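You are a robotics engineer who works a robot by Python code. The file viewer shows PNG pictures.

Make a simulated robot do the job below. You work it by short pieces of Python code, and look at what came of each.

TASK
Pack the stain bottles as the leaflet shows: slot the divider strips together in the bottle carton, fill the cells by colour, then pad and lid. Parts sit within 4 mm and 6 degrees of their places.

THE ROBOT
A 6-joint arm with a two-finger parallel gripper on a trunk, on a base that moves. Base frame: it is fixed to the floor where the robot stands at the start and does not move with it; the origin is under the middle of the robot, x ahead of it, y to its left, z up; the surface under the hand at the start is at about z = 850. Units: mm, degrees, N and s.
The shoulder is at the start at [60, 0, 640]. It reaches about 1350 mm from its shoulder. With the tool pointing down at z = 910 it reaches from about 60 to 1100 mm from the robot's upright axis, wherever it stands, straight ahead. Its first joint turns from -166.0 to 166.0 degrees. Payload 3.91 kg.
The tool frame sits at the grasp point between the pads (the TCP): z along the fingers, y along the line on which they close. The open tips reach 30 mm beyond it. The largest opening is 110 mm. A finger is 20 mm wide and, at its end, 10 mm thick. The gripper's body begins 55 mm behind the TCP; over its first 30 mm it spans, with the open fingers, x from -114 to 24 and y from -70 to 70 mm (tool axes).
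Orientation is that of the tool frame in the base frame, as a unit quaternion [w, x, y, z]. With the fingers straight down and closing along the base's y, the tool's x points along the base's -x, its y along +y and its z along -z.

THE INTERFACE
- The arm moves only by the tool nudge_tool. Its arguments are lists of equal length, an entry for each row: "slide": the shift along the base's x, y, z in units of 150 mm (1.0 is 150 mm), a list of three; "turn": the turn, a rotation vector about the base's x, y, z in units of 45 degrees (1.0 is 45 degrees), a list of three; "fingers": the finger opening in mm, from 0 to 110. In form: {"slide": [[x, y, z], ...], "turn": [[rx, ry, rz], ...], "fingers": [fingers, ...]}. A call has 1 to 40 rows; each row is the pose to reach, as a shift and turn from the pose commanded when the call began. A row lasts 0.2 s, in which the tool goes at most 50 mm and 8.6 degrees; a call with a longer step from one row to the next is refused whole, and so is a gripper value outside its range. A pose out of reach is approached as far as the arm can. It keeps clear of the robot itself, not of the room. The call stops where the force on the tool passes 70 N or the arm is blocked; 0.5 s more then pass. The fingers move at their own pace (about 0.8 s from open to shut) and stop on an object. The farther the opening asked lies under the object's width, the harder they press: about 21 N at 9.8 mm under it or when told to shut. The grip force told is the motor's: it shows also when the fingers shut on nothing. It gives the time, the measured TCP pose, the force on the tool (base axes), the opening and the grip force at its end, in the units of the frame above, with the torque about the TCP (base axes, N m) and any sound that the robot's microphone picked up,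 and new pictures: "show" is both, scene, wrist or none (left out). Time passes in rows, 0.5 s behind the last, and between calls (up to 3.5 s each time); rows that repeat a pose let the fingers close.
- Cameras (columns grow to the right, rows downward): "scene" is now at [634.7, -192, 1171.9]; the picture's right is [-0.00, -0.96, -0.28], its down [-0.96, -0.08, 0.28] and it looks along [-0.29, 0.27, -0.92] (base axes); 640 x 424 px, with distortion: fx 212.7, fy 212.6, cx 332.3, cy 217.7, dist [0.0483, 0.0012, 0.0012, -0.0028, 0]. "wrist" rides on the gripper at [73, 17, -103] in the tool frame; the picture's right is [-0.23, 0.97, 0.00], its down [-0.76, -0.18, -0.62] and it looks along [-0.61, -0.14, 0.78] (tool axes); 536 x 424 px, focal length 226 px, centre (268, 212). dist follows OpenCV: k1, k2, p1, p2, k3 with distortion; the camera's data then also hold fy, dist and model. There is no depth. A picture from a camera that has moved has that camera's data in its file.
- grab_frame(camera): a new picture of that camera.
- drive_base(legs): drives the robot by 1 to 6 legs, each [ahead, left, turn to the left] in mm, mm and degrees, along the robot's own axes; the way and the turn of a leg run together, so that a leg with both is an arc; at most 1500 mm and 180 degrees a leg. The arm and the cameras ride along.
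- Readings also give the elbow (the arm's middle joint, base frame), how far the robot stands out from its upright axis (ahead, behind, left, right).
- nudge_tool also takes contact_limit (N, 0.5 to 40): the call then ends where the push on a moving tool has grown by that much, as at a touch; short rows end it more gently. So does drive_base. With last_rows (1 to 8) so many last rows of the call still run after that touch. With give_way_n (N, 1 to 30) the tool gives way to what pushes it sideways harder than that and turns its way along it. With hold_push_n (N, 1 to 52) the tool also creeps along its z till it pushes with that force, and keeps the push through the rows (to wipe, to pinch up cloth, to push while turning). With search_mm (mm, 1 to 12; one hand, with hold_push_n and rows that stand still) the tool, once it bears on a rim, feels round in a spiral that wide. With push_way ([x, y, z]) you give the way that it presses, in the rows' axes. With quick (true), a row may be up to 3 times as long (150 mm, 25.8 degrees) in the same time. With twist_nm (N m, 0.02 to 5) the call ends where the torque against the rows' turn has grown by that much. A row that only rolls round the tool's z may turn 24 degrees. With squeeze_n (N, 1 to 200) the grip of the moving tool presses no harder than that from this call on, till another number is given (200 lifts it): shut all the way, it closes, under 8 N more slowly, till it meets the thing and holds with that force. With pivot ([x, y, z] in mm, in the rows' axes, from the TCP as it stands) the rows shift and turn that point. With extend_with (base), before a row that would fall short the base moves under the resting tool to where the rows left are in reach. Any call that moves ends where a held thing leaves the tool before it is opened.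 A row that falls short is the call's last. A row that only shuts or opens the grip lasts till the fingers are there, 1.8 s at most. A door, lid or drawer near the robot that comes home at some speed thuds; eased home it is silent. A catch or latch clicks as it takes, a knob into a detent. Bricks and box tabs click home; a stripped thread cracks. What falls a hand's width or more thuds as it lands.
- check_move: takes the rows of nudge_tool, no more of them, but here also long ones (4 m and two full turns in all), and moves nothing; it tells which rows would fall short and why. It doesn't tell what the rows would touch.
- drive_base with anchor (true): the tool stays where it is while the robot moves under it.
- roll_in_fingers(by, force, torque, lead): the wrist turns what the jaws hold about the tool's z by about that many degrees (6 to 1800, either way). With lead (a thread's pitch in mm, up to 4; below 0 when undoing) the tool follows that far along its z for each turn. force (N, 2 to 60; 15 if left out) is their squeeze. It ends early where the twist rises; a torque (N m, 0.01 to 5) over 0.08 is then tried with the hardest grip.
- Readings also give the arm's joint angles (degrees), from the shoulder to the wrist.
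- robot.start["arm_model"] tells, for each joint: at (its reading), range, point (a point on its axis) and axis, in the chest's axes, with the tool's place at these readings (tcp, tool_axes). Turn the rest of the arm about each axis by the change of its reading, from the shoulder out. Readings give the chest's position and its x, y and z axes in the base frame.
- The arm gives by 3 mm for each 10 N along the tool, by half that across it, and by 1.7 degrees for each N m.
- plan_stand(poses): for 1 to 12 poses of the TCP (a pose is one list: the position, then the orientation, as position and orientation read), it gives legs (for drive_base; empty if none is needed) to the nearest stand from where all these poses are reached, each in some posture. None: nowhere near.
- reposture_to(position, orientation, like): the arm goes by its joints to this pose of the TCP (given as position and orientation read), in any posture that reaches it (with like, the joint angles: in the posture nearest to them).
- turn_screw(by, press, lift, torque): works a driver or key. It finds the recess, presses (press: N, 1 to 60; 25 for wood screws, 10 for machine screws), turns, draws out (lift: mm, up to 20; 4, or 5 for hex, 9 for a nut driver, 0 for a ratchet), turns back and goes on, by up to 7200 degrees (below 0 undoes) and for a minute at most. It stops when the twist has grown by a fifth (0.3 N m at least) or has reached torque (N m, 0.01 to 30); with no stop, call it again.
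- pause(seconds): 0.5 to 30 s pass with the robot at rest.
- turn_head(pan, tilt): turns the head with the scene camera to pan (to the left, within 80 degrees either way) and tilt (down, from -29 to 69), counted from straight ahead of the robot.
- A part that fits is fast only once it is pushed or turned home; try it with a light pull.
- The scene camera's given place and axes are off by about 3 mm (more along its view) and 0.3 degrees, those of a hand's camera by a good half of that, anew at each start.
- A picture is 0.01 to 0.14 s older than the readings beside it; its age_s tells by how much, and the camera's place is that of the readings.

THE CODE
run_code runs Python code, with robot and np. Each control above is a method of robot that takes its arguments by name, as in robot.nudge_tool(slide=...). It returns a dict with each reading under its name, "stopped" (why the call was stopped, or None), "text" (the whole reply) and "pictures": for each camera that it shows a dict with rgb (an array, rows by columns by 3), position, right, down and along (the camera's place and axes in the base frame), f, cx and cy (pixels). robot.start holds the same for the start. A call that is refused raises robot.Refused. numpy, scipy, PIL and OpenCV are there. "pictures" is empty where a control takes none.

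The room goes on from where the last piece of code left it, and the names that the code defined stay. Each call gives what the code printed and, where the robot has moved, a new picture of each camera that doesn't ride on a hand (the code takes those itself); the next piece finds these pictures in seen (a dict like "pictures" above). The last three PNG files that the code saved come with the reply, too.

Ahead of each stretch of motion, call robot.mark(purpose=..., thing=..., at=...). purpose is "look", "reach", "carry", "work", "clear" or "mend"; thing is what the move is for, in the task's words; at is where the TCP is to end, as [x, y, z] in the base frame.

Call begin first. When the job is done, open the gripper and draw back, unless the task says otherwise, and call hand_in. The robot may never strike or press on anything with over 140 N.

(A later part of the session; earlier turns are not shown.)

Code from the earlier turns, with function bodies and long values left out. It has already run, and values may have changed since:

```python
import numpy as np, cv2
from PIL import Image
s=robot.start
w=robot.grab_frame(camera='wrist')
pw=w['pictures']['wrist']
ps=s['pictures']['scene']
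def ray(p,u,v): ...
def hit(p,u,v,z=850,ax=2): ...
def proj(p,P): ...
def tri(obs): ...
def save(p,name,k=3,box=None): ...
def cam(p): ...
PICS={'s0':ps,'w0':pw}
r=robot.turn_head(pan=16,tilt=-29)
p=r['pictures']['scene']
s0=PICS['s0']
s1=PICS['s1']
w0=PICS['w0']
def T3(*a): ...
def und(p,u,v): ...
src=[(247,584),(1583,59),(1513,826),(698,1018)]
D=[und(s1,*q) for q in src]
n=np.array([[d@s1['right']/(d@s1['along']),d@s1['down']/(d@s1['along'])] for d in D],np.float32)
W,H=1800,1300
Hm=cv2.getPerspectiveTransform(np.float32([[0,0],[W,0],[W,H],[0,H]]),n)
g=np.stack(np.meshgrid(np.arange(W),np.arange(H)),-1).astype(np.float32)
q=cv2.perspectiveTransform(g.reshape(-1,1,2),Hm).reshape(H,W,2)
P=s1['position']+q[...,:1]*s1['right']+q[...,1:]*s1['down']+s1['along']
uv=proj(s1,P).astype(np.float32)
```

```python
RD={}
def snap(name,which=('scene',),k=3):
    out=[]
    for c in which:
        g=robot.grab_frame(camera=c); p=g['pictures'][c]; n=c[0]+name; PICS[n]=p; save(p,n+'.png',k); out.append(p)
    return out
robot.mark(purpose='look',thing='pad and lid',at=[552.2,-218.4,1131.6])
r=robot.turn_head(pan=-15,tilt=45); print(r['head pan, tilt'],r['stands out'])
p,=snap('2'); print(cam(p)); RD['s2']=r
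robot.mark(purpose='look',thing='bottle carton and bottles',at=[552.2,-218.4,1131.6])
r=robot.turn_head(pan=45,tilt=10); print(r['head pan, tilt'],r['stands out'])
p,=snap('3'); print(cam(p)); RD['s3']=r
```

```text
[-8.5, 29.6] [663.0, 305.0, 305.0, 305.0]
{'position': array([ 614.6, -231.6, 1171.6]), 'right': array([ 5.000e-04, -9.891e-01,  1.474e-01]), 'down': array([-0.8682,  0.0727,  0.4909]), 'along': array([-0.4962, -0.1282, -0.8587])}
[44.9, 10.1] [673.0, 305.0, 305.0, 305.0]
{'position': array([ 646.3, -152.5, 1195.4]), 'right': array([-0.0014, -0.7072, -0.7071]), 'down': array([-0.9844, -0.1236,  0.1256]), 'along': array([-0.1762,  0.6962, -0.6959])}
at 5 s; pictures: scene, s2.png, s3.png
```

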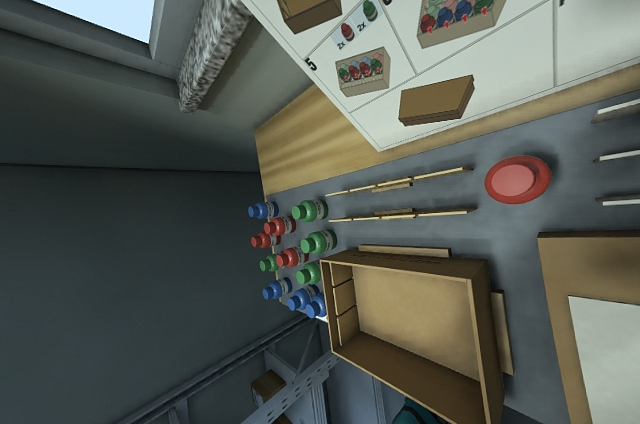

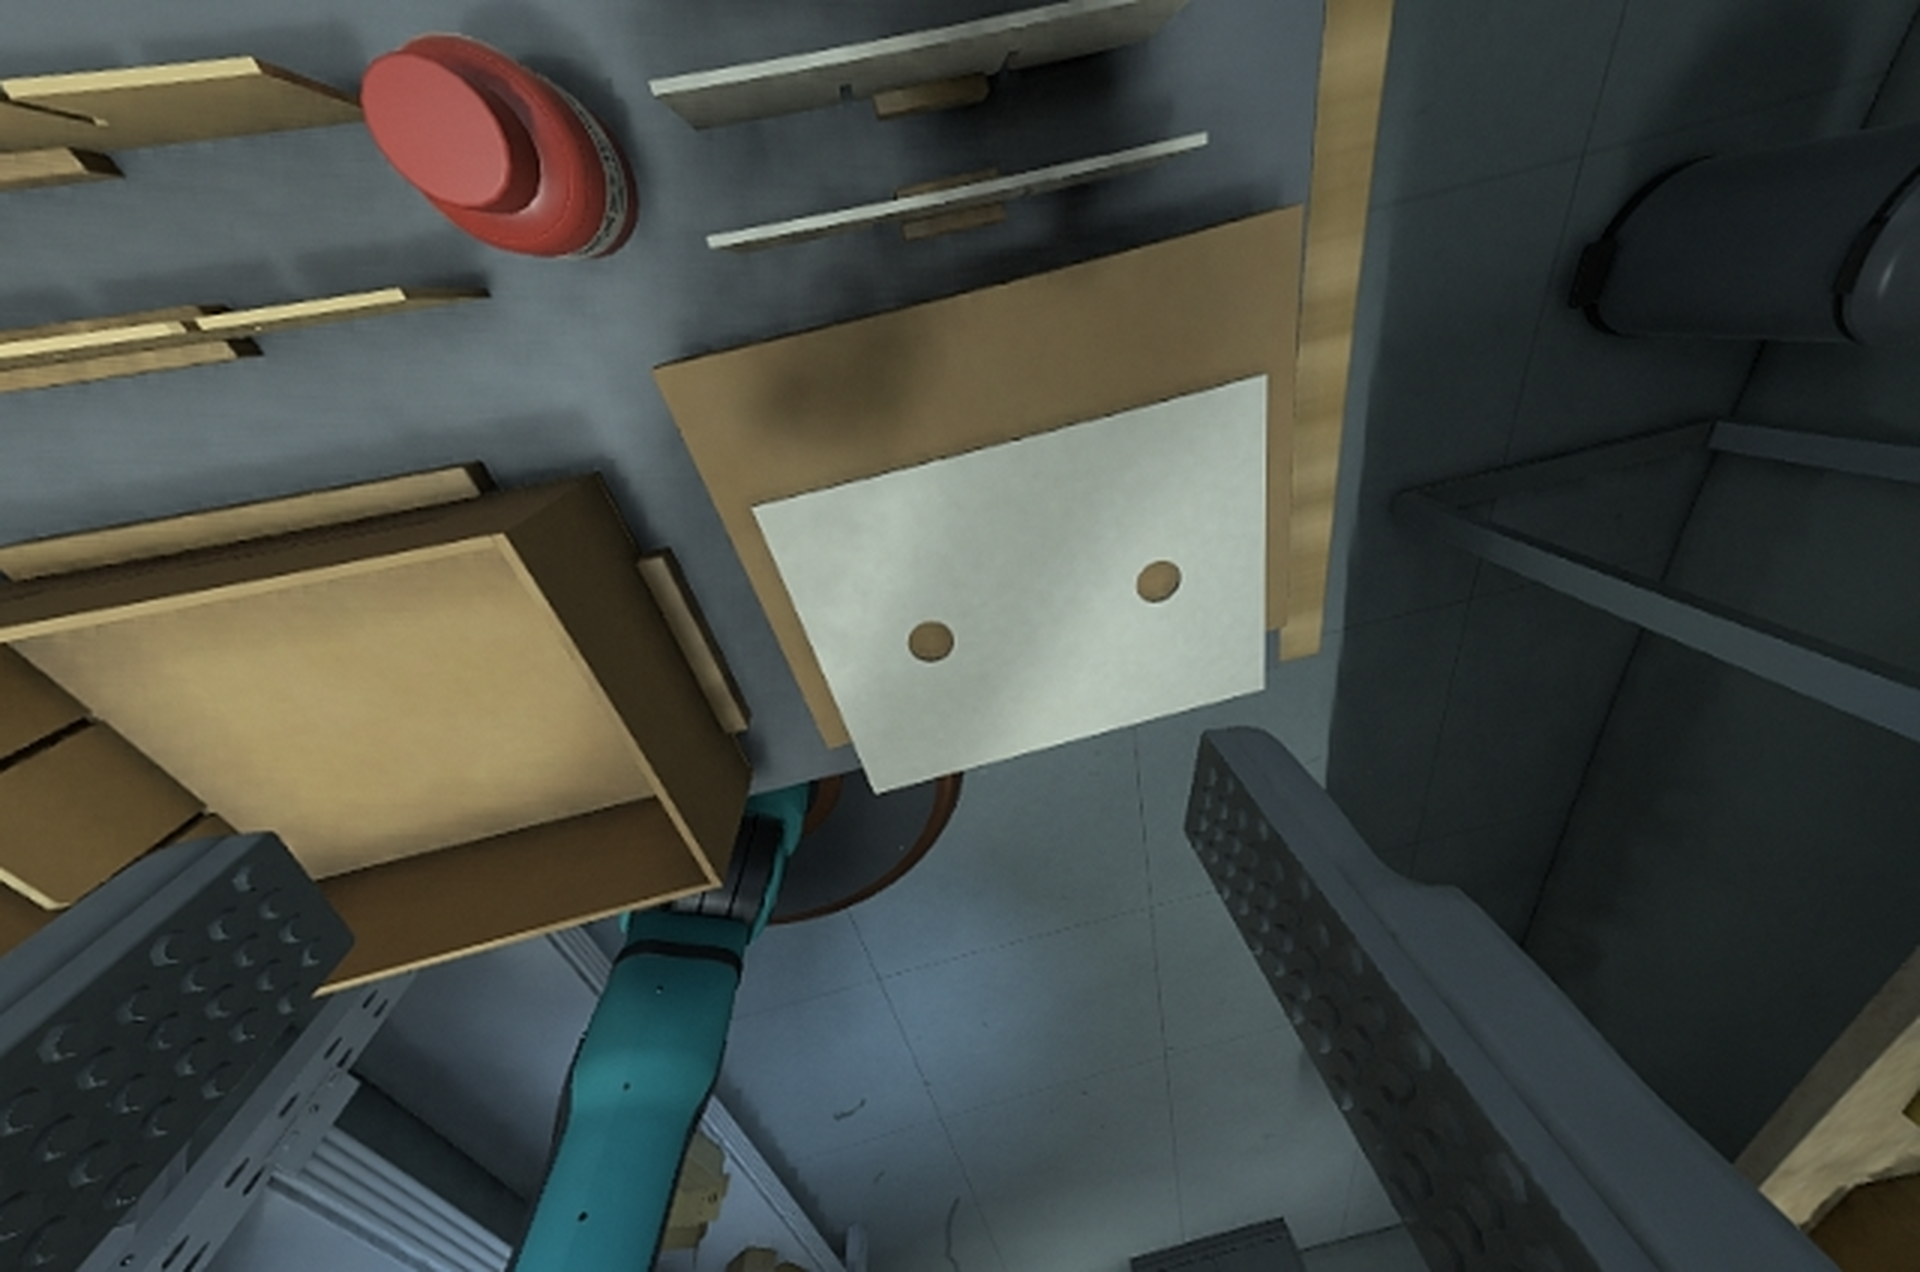

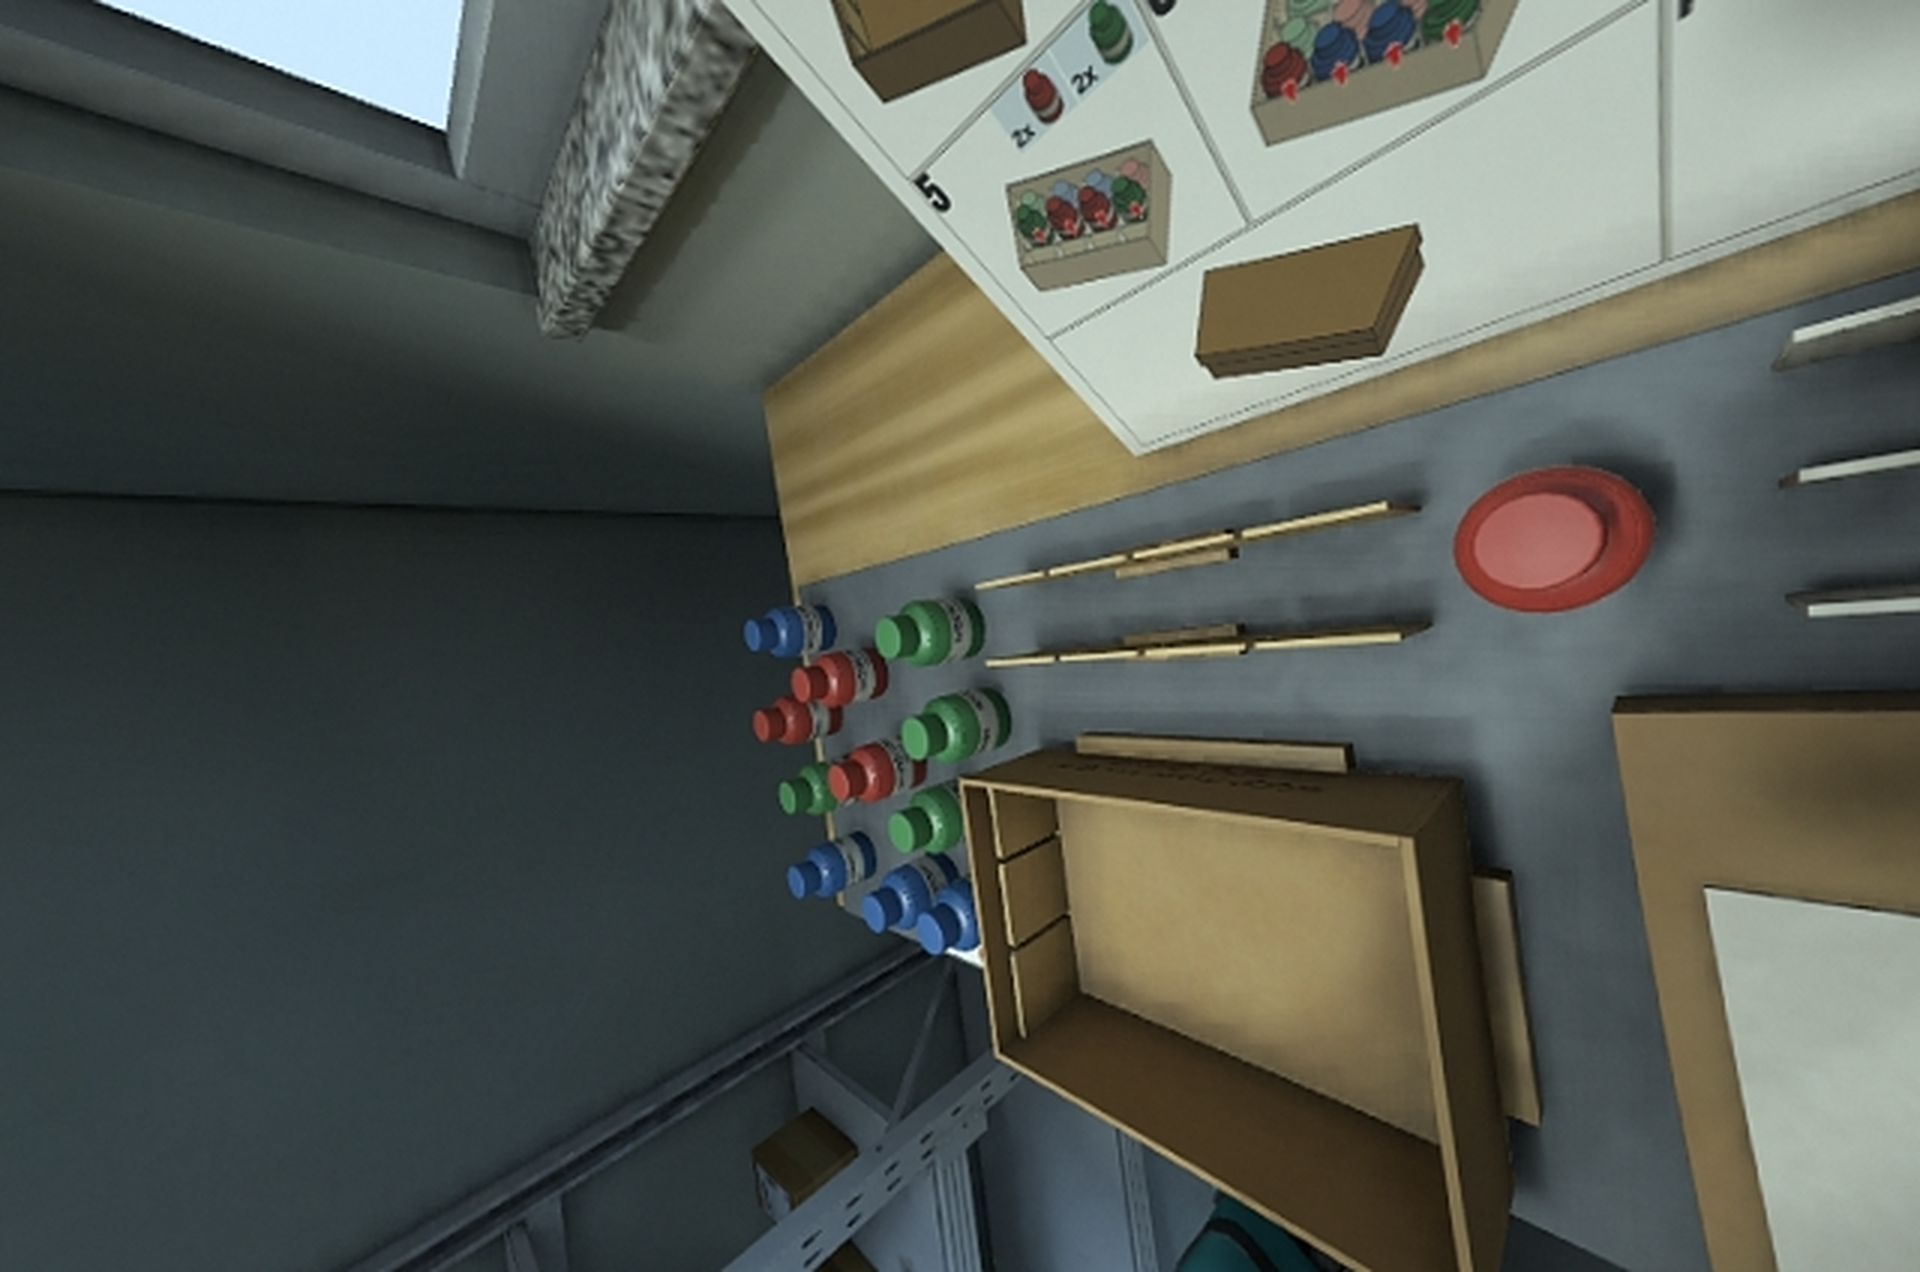

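```python
print(RD['s2']['text']); print(RD['s2']['stopped']); print(RD['s3']['text'])
s2=PICS['s2'];s3=PICS['s3']
def zoom(p,name,box,k=8,step=10):
    from PIL import ImageDraw
    im=Image.fromarray(p['rgb']).crop(box); im=im.resize((im.width*k,im.height*k),Image.BICUBIC)
    im.save(name)
zoom(s0,'z1.png',(160,110,370,360),6)
zoom(s0,'z2.png',(10,160,210,330),8)
zoom(s3,'z3.png',(235,180,355,330),10)
```

```text
time_s: 3.2
position: [552.3, -218.1, 1131.3]
orientation: [-0.001, 0.0, 1.0, 0.001]
wrist_force: [-0.6, -0.3, 0.4]
moment: [0.01, -0.04, 0.03]
finger_gap: 110.0
gripper_force: 0.1
joint angles: [24.0, -4.8, 0.0, 88.7, 0.0, 96.1, -24.0]
elbow: [57.3, 0.2, 1235.9]
robot x, y, heading: [0.4, 1.9, 0.0]
stands out: [663.0, 305.0, 305.0, 305.0]
chest position: [61.2, 0.2, 638.6]
chest axes: [[1.0, 0.0, -0.0024], [0.0, 1.0, 0.0007], [0.0024, -0.0007, 1.0]]
head pan, tilt: [-8.5, 29.6]
cut short: leg 1
None
time_s: 4.8
position: [552.3, -218.1, 1131.4]
orientation: [-0.001, 0.0, 1.0, 0.001]
wrist_force: [-0.3, 0.5, -0.5]
moment: [-0.04, -0.01, 0.05]
finger_gap: 110.0
gripper_force: 0.0
joint angles: [24.0, -4.8, 0.0, 88.7, 0.0, 96.1, -24.0]
elbow: [57.3, 0.2, 1235.9]
robot x, y, heading: [0.4, 1.9, 0.0]
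stands out: [673.0, 305.0, 305.0, 305.0]
chest position: [61.2, 0.2, 638.6]
chest axes: [[1.0, 0.0, -0.0024], [0.0, 1.0, 0.0007], [0.0024, -0.0007, 1.0]]
head pan, tilt: [44.9, 10.1]
at 5 s; pictures: z1.png, z2.png, z3.png
```

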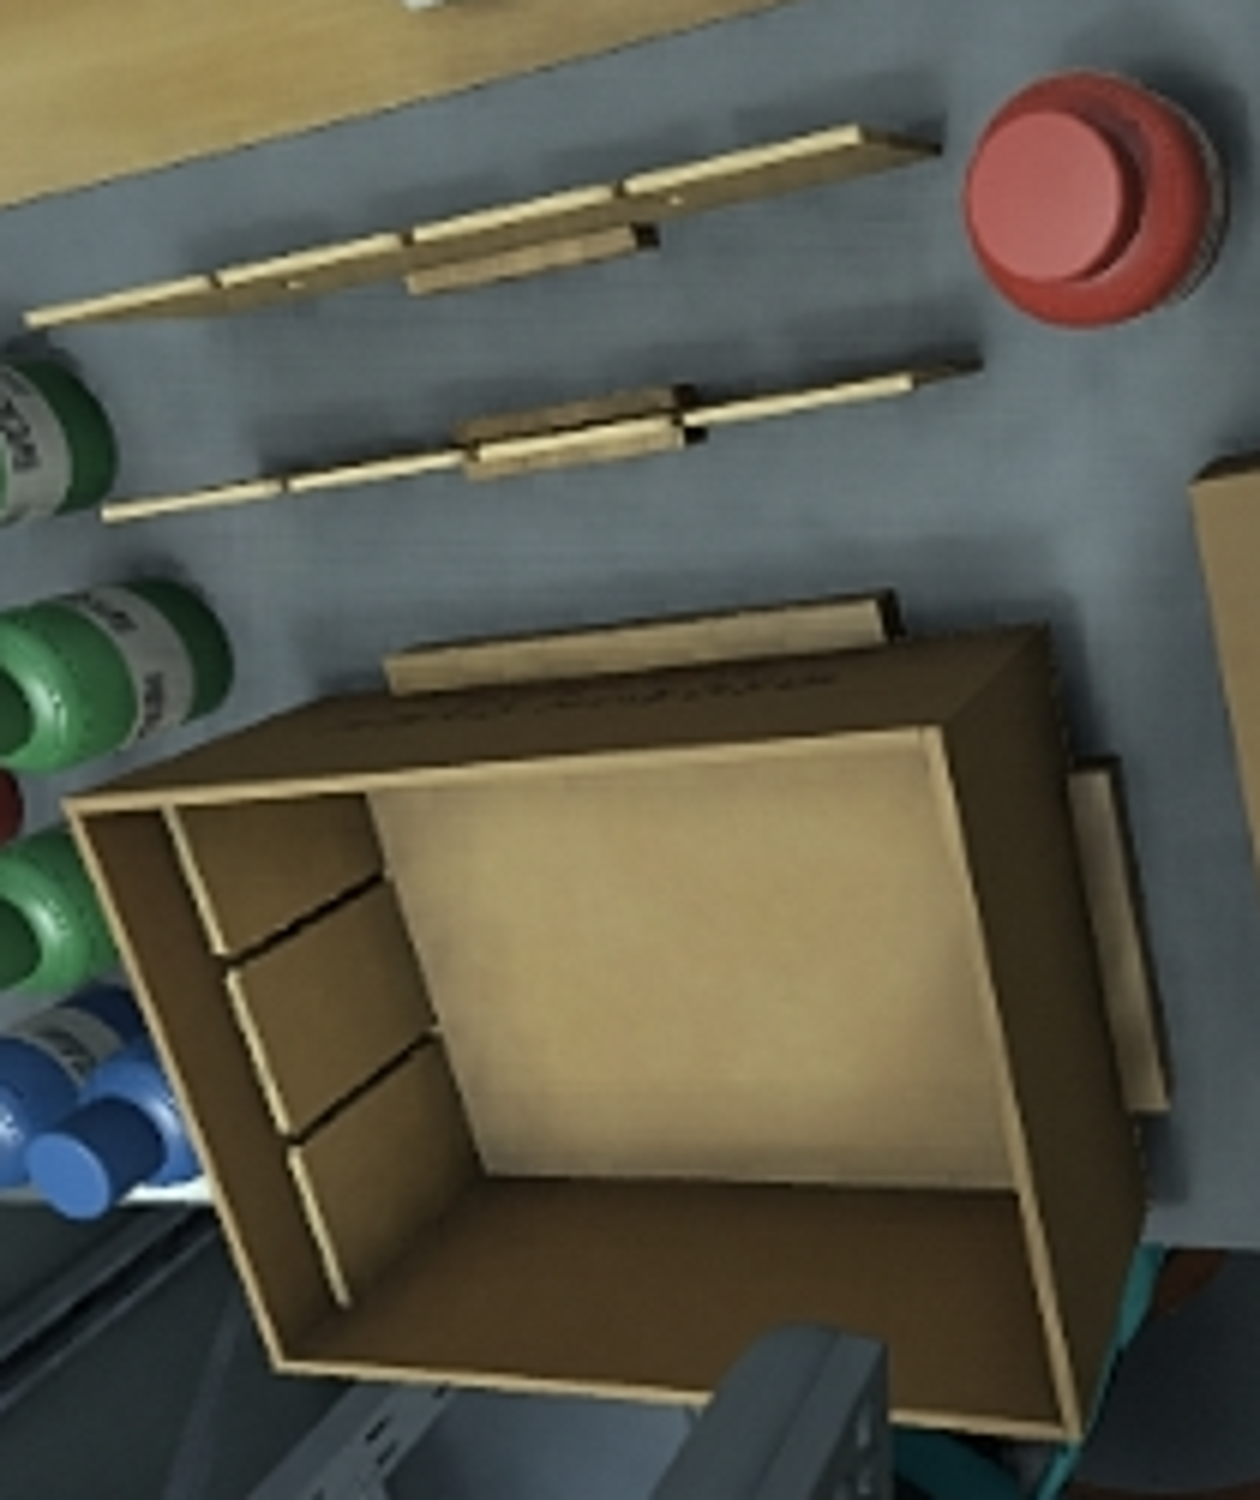

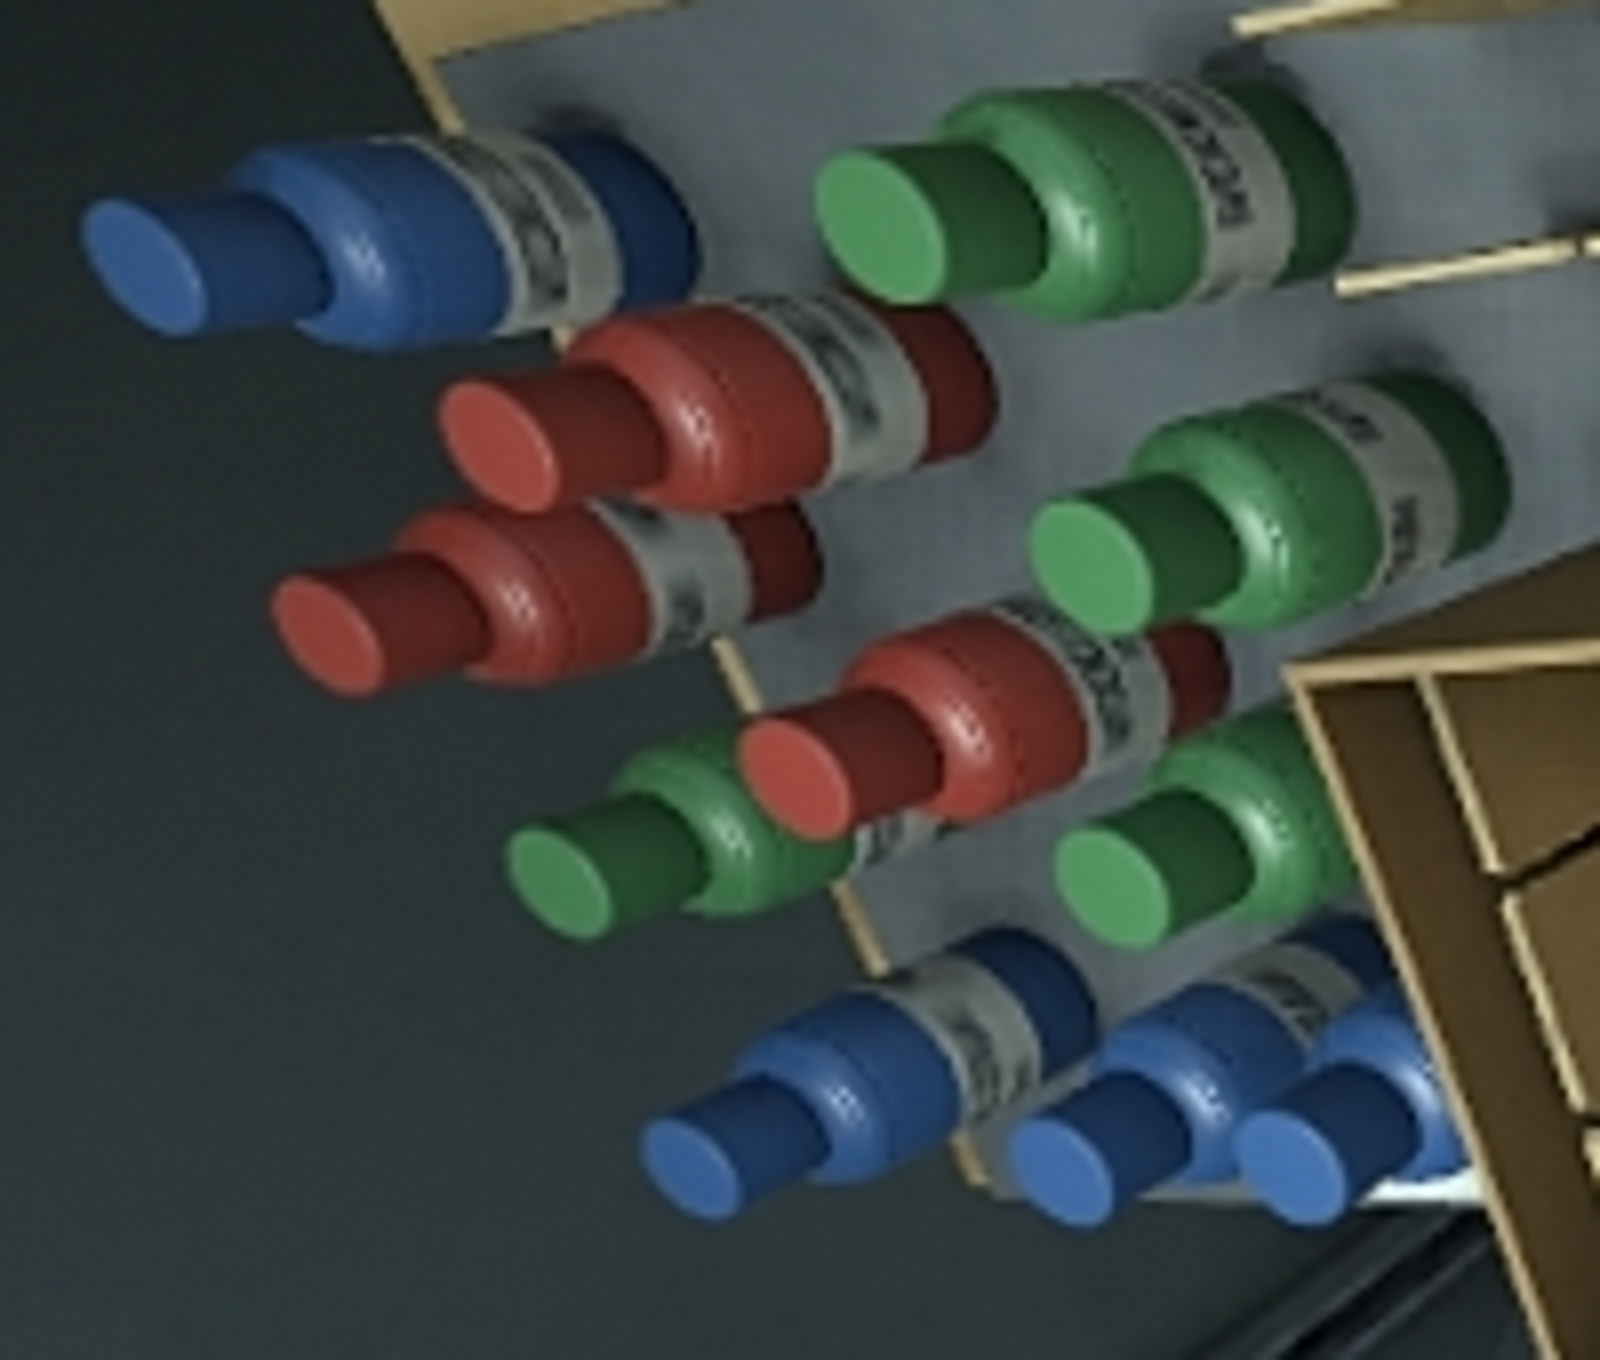

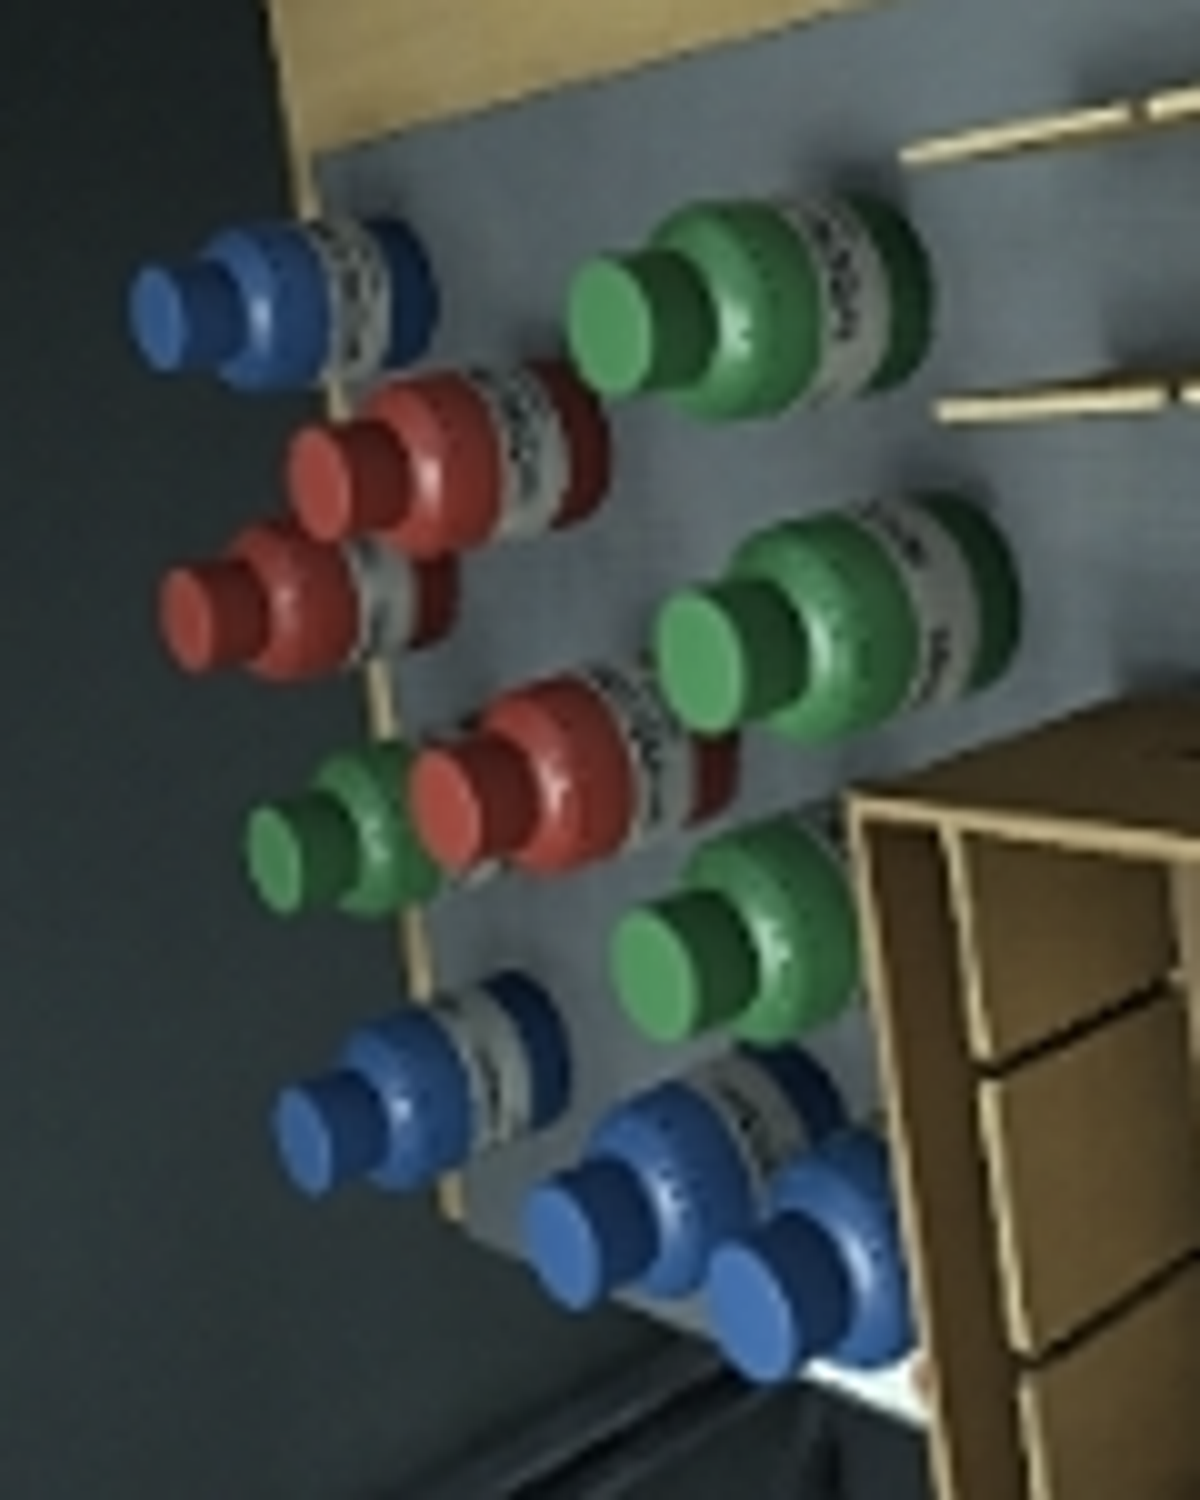

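```python
import time
from scipy.optimize import least_squares
from scipy.spatial.transform import Rotation as Rot
def corr(p,c):
    R=np.stack([p['right'],p['down'],p['along']],1).astype(float)
    U,_,Vt=np.linalg.svd(R);R=U@Vt
    q=dict(p); q['position']=np.array(p['position'])+R@c[:3]
    R2=R@Rot.from_rotvec(np.radians(c[3:6])).as_matrix()
    q['right'],q['down'],q['along']=R2.T
    return q
O={}
def add(name,**kw):
    for k,(u,v) in kw.items(): O.setdefault(name,[]).append((k,u/3-.5,v/3-.5))
add('leafBL',s0=(690,334),s1=(693,1028),w0=(1341,433),s3=(1137,456))
add('redcap',s0=(1003,427),s1=(1001,1207),w0=(1033,484),s2=(436,130),s3=(1538,541))
add('C3L',s0=(1133,269),s1=(1119,1023),w0=(951,567),s3=(1793,337))
add('C3R',s0=(1817,54),s1=(1606,933),w0=(696,655))
add('C2L',s0=(1144,382),s1=(1148,1144),w0=(933,513),s2=(651,89),s3=(1799,476))
add('C2R',s0=(1787,221),s1=(1695,1065),w0=(665,612))
add('C1L',s0=(1155,482),w0=(913,455),s2=(708,242),s3=(1809,609))
add('C1R',s0=(1764,370),s1=(1812,1234),w0=(632,565),s2=(1207,138))
add('padFL',s0=(1126,689),w0=(897,249),s2=(752,507),s3=(1704,887))
add('padFR',s0=(1843,618),w0=(501,453),s2=(1266,375))
add('padNR',s0=(1815,1051),w0=(215,93),s2=(1264,688))
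add('padNL',s0=(1180,998),s2=(876,794))
add('holeL',s0=(1277,850),w0=(694,98),s2=(931,641))
add('holeR',s0=(1613,848),w0=(469,241),s2=(1158,581))
add('lidFL',s0=(1076,571),w0=(963,350),s2=(653,369),s3=(1613,713))
add('lidFLb',s0=(1087,559),s3=(1618,697))
add('lidFR',s2=(1302,205),w0=(553,546))
add('lidNL',s0=(1141,932),s2=(829,748))
add('lidNR',s0=(1871,965),s2=(1285,627),w0=(279,201))
add('cFR',s0=(950,693.5),w0=(1089,245),s2=(503,533),s3=(1415,837))
add('cFRb',s0=(1004,641.5),w0=(1035,216),s2=(597,472),s3=(1463,777))
add('cFL',s0=(511,730),s3=(959,778))
add('cNL',s0=(616.5,1015),s3=(996,1056))
add('cNR',s0=(1021,1050.5),s2=(722,886))
add('L1R',s0=(936,520),s2=(403,294),s3=(1401,636),w0=(1102,380))
add('L1Rb',s0=(971,513),s2=(489,293),s3=(1433,626),w0=(1069,348))
add('L2R',s0=(909,397),s2=(256,64),s3=(1387,507),s1=(900,1142))
add('L2Rb',s0=(951,404),s3=(1419,508),s1=(944,1124))
add('L1s3',s0=(819,540),s2=(191,326),s3=(1247,647),w0=(1227,326))
add('L1s2',s0=(716,558),s3=(1141,652),w0=(1372,268))
add('L1s1',s0=(622,572),s3=(1057,657),w0=(1531,207))
add('L2s3',s0=(790,424),s3=(1237,535),w0=(1233,426),s1=(766,1176))
add('L2s2',s0=(683,448),s3=(1131,555),w0=(1365,374),s1=(632,1208))
add('L2s1',s0=(587,470),s3=(1046,573),w0=(1510,322),s1=(503,1238))
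add('L1L',s0=(531,587),s3=(986,663))
add('L2L',s0=(492,490),s3=(975,587),s1=(375,1268))
add('tabNR',w0=(147,104),s2=(1320,654))
add('matFR',s1=(1701,863),w0=(630,653))
add('matFL',s0=(191,502),s3=(799,587))
add('tabFL',s0=(0,148),s3=(763,393),s1=(170,886))
add('blkR',s0=(921,629),s2=(466,467),s3=(1346,748))
names=list(O)
X0=np.array([tri([(PICS[k],u,v) for k,u,v in O[n]])[0] for n in names])
def res(x):
    cs={'s':x[:6],'w':x[6:12]};X=x[12:].reshape(-1,3);r=[]
    PC={k:corr(p,cs[k[0]]) for k,p in PICS.items()}
    for n,P in zip(names,X):
        for k,u,v in O[n]: r+=list((proj(PC[k],P)-[u,v])/0.35)
    r+=list(x[:6]/[2,2,3.5,.3,.3,.3])+list(x[6:12]/[1.2,1.2,2,.2,.2,.2])
    return np.array(r)
sol=least_squares(res,np.r_[np.zeros(12),X0.ravel()],loss='soft_l1')
np.set_printoptions(precision=2,suppress=True,linewidth=160)
print(sol.x[:12]); rr=res(sol.x)*.35; i=0
PT={}
for n,P in zip(names,sol.x[12:].reshape(-1,3)):
    m=len(O[n])*2; print(n,P,np.abs(rr[i:i+m]).max().round(2)); i+=m; PT[n]=P
CAL={'s':sol.x[:6],'w':sol.x[6:12]}
```

```text
[ 1.34 -3.22  0.28 -0.09  0.29  0.33  0.89  0.4  -2.49 -0.02 -0.05 -0.06]
leafBL [697.76  67.11 852.63] 0.58
redcap [ 647.84 -126.28  931.84] 1.77
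C3L [ 698.84 -167.41  910.85] 0.7
C3R [ 727.63 -330.22  912.96] 0.46
C2L [ 663.11 -173.82  910.23] 0.55
C2R [ 692.6  -336.81  912.54] 0.31
C1L [ 627.87 -180.34  911.52] 0.5
C1R [ 657.   -343.66  911.79] 0.22
padFL [ 538.36 -173.41  897.7 ] 0.21
padFR [ 584.31 -389.88  897.76] 0.51
padNR [ 424.61 -424.22  898.28] 0.37
padNL [ 375.57 -207.77  894.9 ] 0.07
holeL [ 468.78 -243.06  896.53] 0.5
holeR [ 492.79 -355.45  896.52] 0.45
lidFL [ 589.16 -148.36  892.83] 0.24
lidFLb [ 589.38 -148.46  862.01] 0.54
lidFR [ 640.19 -386.77  902.65] 0.25
lidNL [ 408.95 -186.82  893.76] 0.02
lidNR [ 461.5  -429.38  895.59] 1.68
cFR [ 545.84 -106.52  942.58] 0.67
cFRb [ 545.74 -106.39  862.39] 0.7
cFL [502.24 132.8  941.07] 0.03
cNL [335.6   95.16 947.07] 0.01
cNR [ 371.31 -137.22  941.68] 0.03
L1R [611.34 -90.04 910.74] 1.1
L1Rb [610.76 -90.09 861.84] 0.56
L2R [660.62 -80.09 909.34] 0.47
L2Rb [660.72 -81.18 864.17] 0.33
L1s3 [600.66 -33.03 909.76] 1.54
L1s2 [590.71  24.73 907.92] 0.34
L1s1 [580.97  81.8  907.85] 0.16
L2s3 [650.27 -24.35 910.03] 0.82
L2s2 [639.47  33.63 908.36] 0.99
L2s1 [629.29  92.19 906.83] 0.59
L1L [569.49 142.59 907.1 ] 0.01
L2L [619.2  154.22 905.26] 0.36
tabNR [ 413.17 -489.98  849.59] 0.33
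matFR [ 757.47 -395.77  856.57] 0.83
matFL [601.32 465.56 863.05] 0.02
tabFL [805.55 547.35 844.56] 4.25
blkR [551.12 -64.14 871.66] 0.38
at 5 s; pictures: none, as the robot has not moved
```

```python
def C(k): return corr(PICS[k],CAL[k[0]])
def T3(**kw): return tri([(C(k),u/3-.5,v/3-.5) for k,(u,v) in kw.items()])
a=T3(s0=(505,149),s1=(598,913),s3=(1052,338),w0=(1415,579));print(a)
b=T3(s1=(461,774),s3=(913,178),w0=(1505,737));print(b)
c=T3(s1=(1063,921),s0=(1080,195),s3=(1667,259),w0=(990,566));print(c)
d=T3(s1=(793,857),s0=(720,47),s3=(1250,224));print(d)
Pl=np.array([a[0],b[0],c[0],d[0],PT['leafBL']]);m=Pl.mean(0);n=np.linalg.svd(Pl-m)[2][2];print(m,n)
for q in [(115,504),(1533,832),(1630,0)]:
    o,dd=ray(C('s1'),q[0]/3,q[1]/3);print(o+dd*((m-o)@n)/(dd@n))
LEAF=(m,n)

def q2R(q): return Rot.from_quat([q[1],q[2],q[3],q[0]])
def R2q(R): x=R.as_quat(); return [x[3],x[0],x[1],x[2]]
R0=Rot.from_matrix(np.diag([-1.,1,-1]))
def Rz(psi): return Rot.from_euler('z',psi,degrees=True)*R0
ST={'r':RD['s3']}
def pose():
    r=ST['r']; return np.array(r['position'],float),q2R(r['orientation'])
def plan(wps,blend=30,vmax=42,wmax=7.5,start=None,g0=None,acc=2.5):
    """wps: list of (pos,R or None,fingers or None); returns absolute rows"""
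    p0,Ra=start or pose(); g=ST.get('g',110.) if g0 is None else g0
    N=[(np.array(p0,float),Ra,g)]
    for p,R,f in wps: N.append((np.array(p,float),N[-1][1] if R is None else R,N[-1][2] if f is None else f))
    V=np.array([np.r_[p,np.degrees((R*Ra.inv()).as_rotvec()),f] for p,R,f in N])
    pts=[V[0]]
    def L(a,b): return max(np.linalg.norm((a-b)[:3]),np.linalg.norm((a-b)[3:6])*vmax/wmax,1e-6)
    for i in range(1,len(V)):
        if i<len(V)-1:
            bl=blend[i-1] if hasattr(blend,'__len__') else blend
            A=V[i]+(V[i-1]-V[i])*min(.5,bl/L(V[i-1],V[i]));B=V[i]+(V[i+1]-V[i])*min(.5,bl/L(V[i+1],V[i]))
            for t in np.linspace(0,1,15): pts.append((1-t)**2*A+2*t*(1-t)*V[i]+t*t*B)
        else: pts.append(V[i])
    pts=np.array(pts); s=np.r_[0,np.cumsum([max(L(a,b),abs(a[6]-b[6])*vmax/30) for a,b in zip(pts,pts[1:])])]
    n=1
    while True:
        k=np.arange(n)+.5; w=np.minimum(1,np.minimum(k,n-k)/acc)
        if s[-1]*w.max()/w.sum()<=vmax: break
        n+=1
    ss=np.cumsum(w)/w.sum()*s[-1]
    rows=np.stack([np.interp(ss,s,pts[:,j]) for j in range(7)],1)
    rows[:,:3]-=p0
    return rows
def args(rows): return dict(slide=(rows[:,:3]/150).tolist(),turn=(rows[:,3:6]/45).tolist(),fingers=np.clip(rows[:,6],0,110).tolist())
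def brief(r):
    R=q2R(r['orientation']); e=np.degrees((R*R0.inv()).as_rotvec())
    print('t',r['time_s'],'pos',r['position'],'rot',e.round(2),'F',r['wrist_force'],'M',r['moment'],'gap',r['finger_gap'],'grip',r['gripper_force'],'stop',r['stopped'])
    known=('time_s','position','orientation','wrist_force','moment','finger_gap','gripper_force','joint angles','elbow','robot x','stands out','chest','head pan')
    for l in r['text'].split('\n'):
        if not l.startswith(known): print('   >',l)
def run(rows,**kw):
    rows=np.array(rows,float)
    r=robot.nudge_tool(**args(rows),**kw); ST['r']=r; ST['g']=rows[-1,6]; brief(r); return r
def go(wps,hold=0,kw={},**k):
    rows=plan(wps,**k)
    if hold: rows=np.r_[rows,np.repeat(rows[-1:],hold,0)]
    return run(rows,**kw)
def snap(name,which=('scene','wrist'),k=3):
    for c in which:
        g=robot.grab_frame(camera=c); p=g['pictures'][c]; n=c[0]+name; PICS[n]=p; RD[n]=ST['r']; save(p,n+'.png',k)
rows=plan([((585,10,1070),Rz(-79.7),30)]);print(rows)
print(robot.check_move(**args(rows))['text'])
```

```text
(array([745.71,  66.18, 935.41]), [array([-0.52, -0.93]), array([-0.26,  0.36]), array([-0.83,  0.02]), array([-1.26, -0.43])])
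(array([ 790.06,   72.63, 1011.06]), [array([0.05, 0.35]), array([ 0.47, -0.6 ]), array([0.77, 0.12])])
(array([ 739.3 , -139.  ,  860.01]), [array([0.34, 0.63]), array([-0.3, -0.3]), array([-1.26, -0.43]), array([-0.47, -0.  ])])
(array([763.42, -32.1 , 937.06]), [array([-0.1 ,  0.02]), array([0.16, 0.14]), array([ 0.01, -0.12])])
[747.25   6.97 919.24] [-0.85 -0.15  0.5 ]
[ 845.52   94.34 1113.96]
[ 771.68 -348.34  852.49]
[ 907.89 -322.44 1093.32]
[[  0.56   3.93  -1.06  -0.    -0.    -1.37 108.62]
 [  2.26  15.73  -4.23  -0.01  -0.    -5.5  104.48]
 [  5.07  35.39  -9.53  -0.03  -0.   -12.37  97.59]
 [  7.89  55.06 -14.82  -0.04  -0.   -19.24  90.69]
 [ 10.71  74.72 -20.11  -0.06  -0.01 -26.11  83.79]
 [ 13.53  94.39 -25.41  -0.07  -0.01 -32.98  76.9 ]
 [ 16.35 114.05 -30.7   -0.09  -0.01 -39.85  70.  ]
 [ 19.17 133.71 -35.99  -0.1   -0.01 -46.72  63.1 ]
 [ 21.99 153.38 -41.29  -0.12  -0.01 -53.59  56.21]
 [ 24.81 173.04 -46.58  -0.13  -0.01 -60.46  49.31]
 [ 27.63 192.71 -51.87  -0.15  -0.01 -67.33  42.41]
 [ 30.44 212.37 -57.17  -0.16  -0.01 -74.2   35.52]
 [ 32.14 224.17 -60.34  -0.17  -0.02 -78.33  31.38]
 [ 32.7  228.1  -61.4   -0.18  -0.02 -79.7   30.  ]]
every row is in reach
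at 5 s; pictures: scene
```

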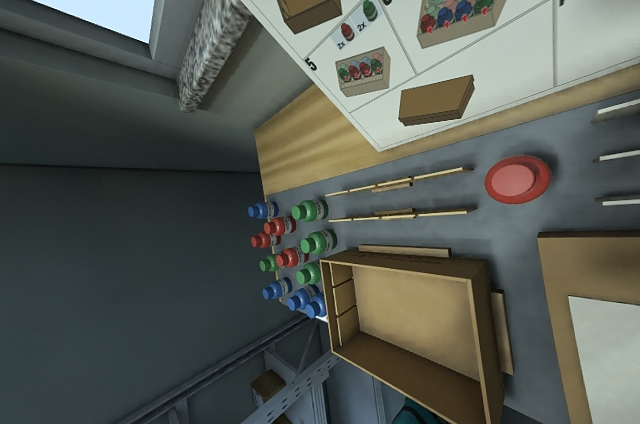

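```python
robot.mark(purpose='look',thing='divider strips',at=[552.2,-218.4,1131.6])
r=robot.turn_head(pan=0,tilt=15); ST['r']=r; print(r['head pan, tilt'])
snap('4',('scene',))
robot.mark(purpose='reach',thing='long divider strip',at=[590.7,24.7,925])
go([((572,-75,1100),Rz(-45),60)])
snap('5'); print(cam(PICS['s5']),cam(PICS['w5']),ST['r']['head pan, tilt'])
```

```text
[0.1, 15.0]
t 9.6 pos [570.5, -73.4, 1101.9] rot [ -0.24   0.24 -44.92] F [-0.3, 0.0, 0.0] M [0.03, -0.01, -0.02] gap 59.9 grip 0.1 stop None
   > joints allow a turn about the tool's z of: [130.0, -200.0]
{'position': array([ 631.2, -134.5, 1138. ]), 'right': array([-0.71, -0.71,  0.  ]), 'down': array([-0.68,  0.68,  0.26]), 'along': array([-0.19,  0.18, -0.97])} {'position': array([ 531.2,  -12. , 1205.3]), 'right': array([ 0.85,  0.53, -0.  ]), 'down': array([ 0.42, -0.66,  0.62]), 'along': array([ 0.33, -0.53, -0.78])} [0.1, 15.0]
at 10 s; pictures: scene, s4.png, s5.png, w5.png
```

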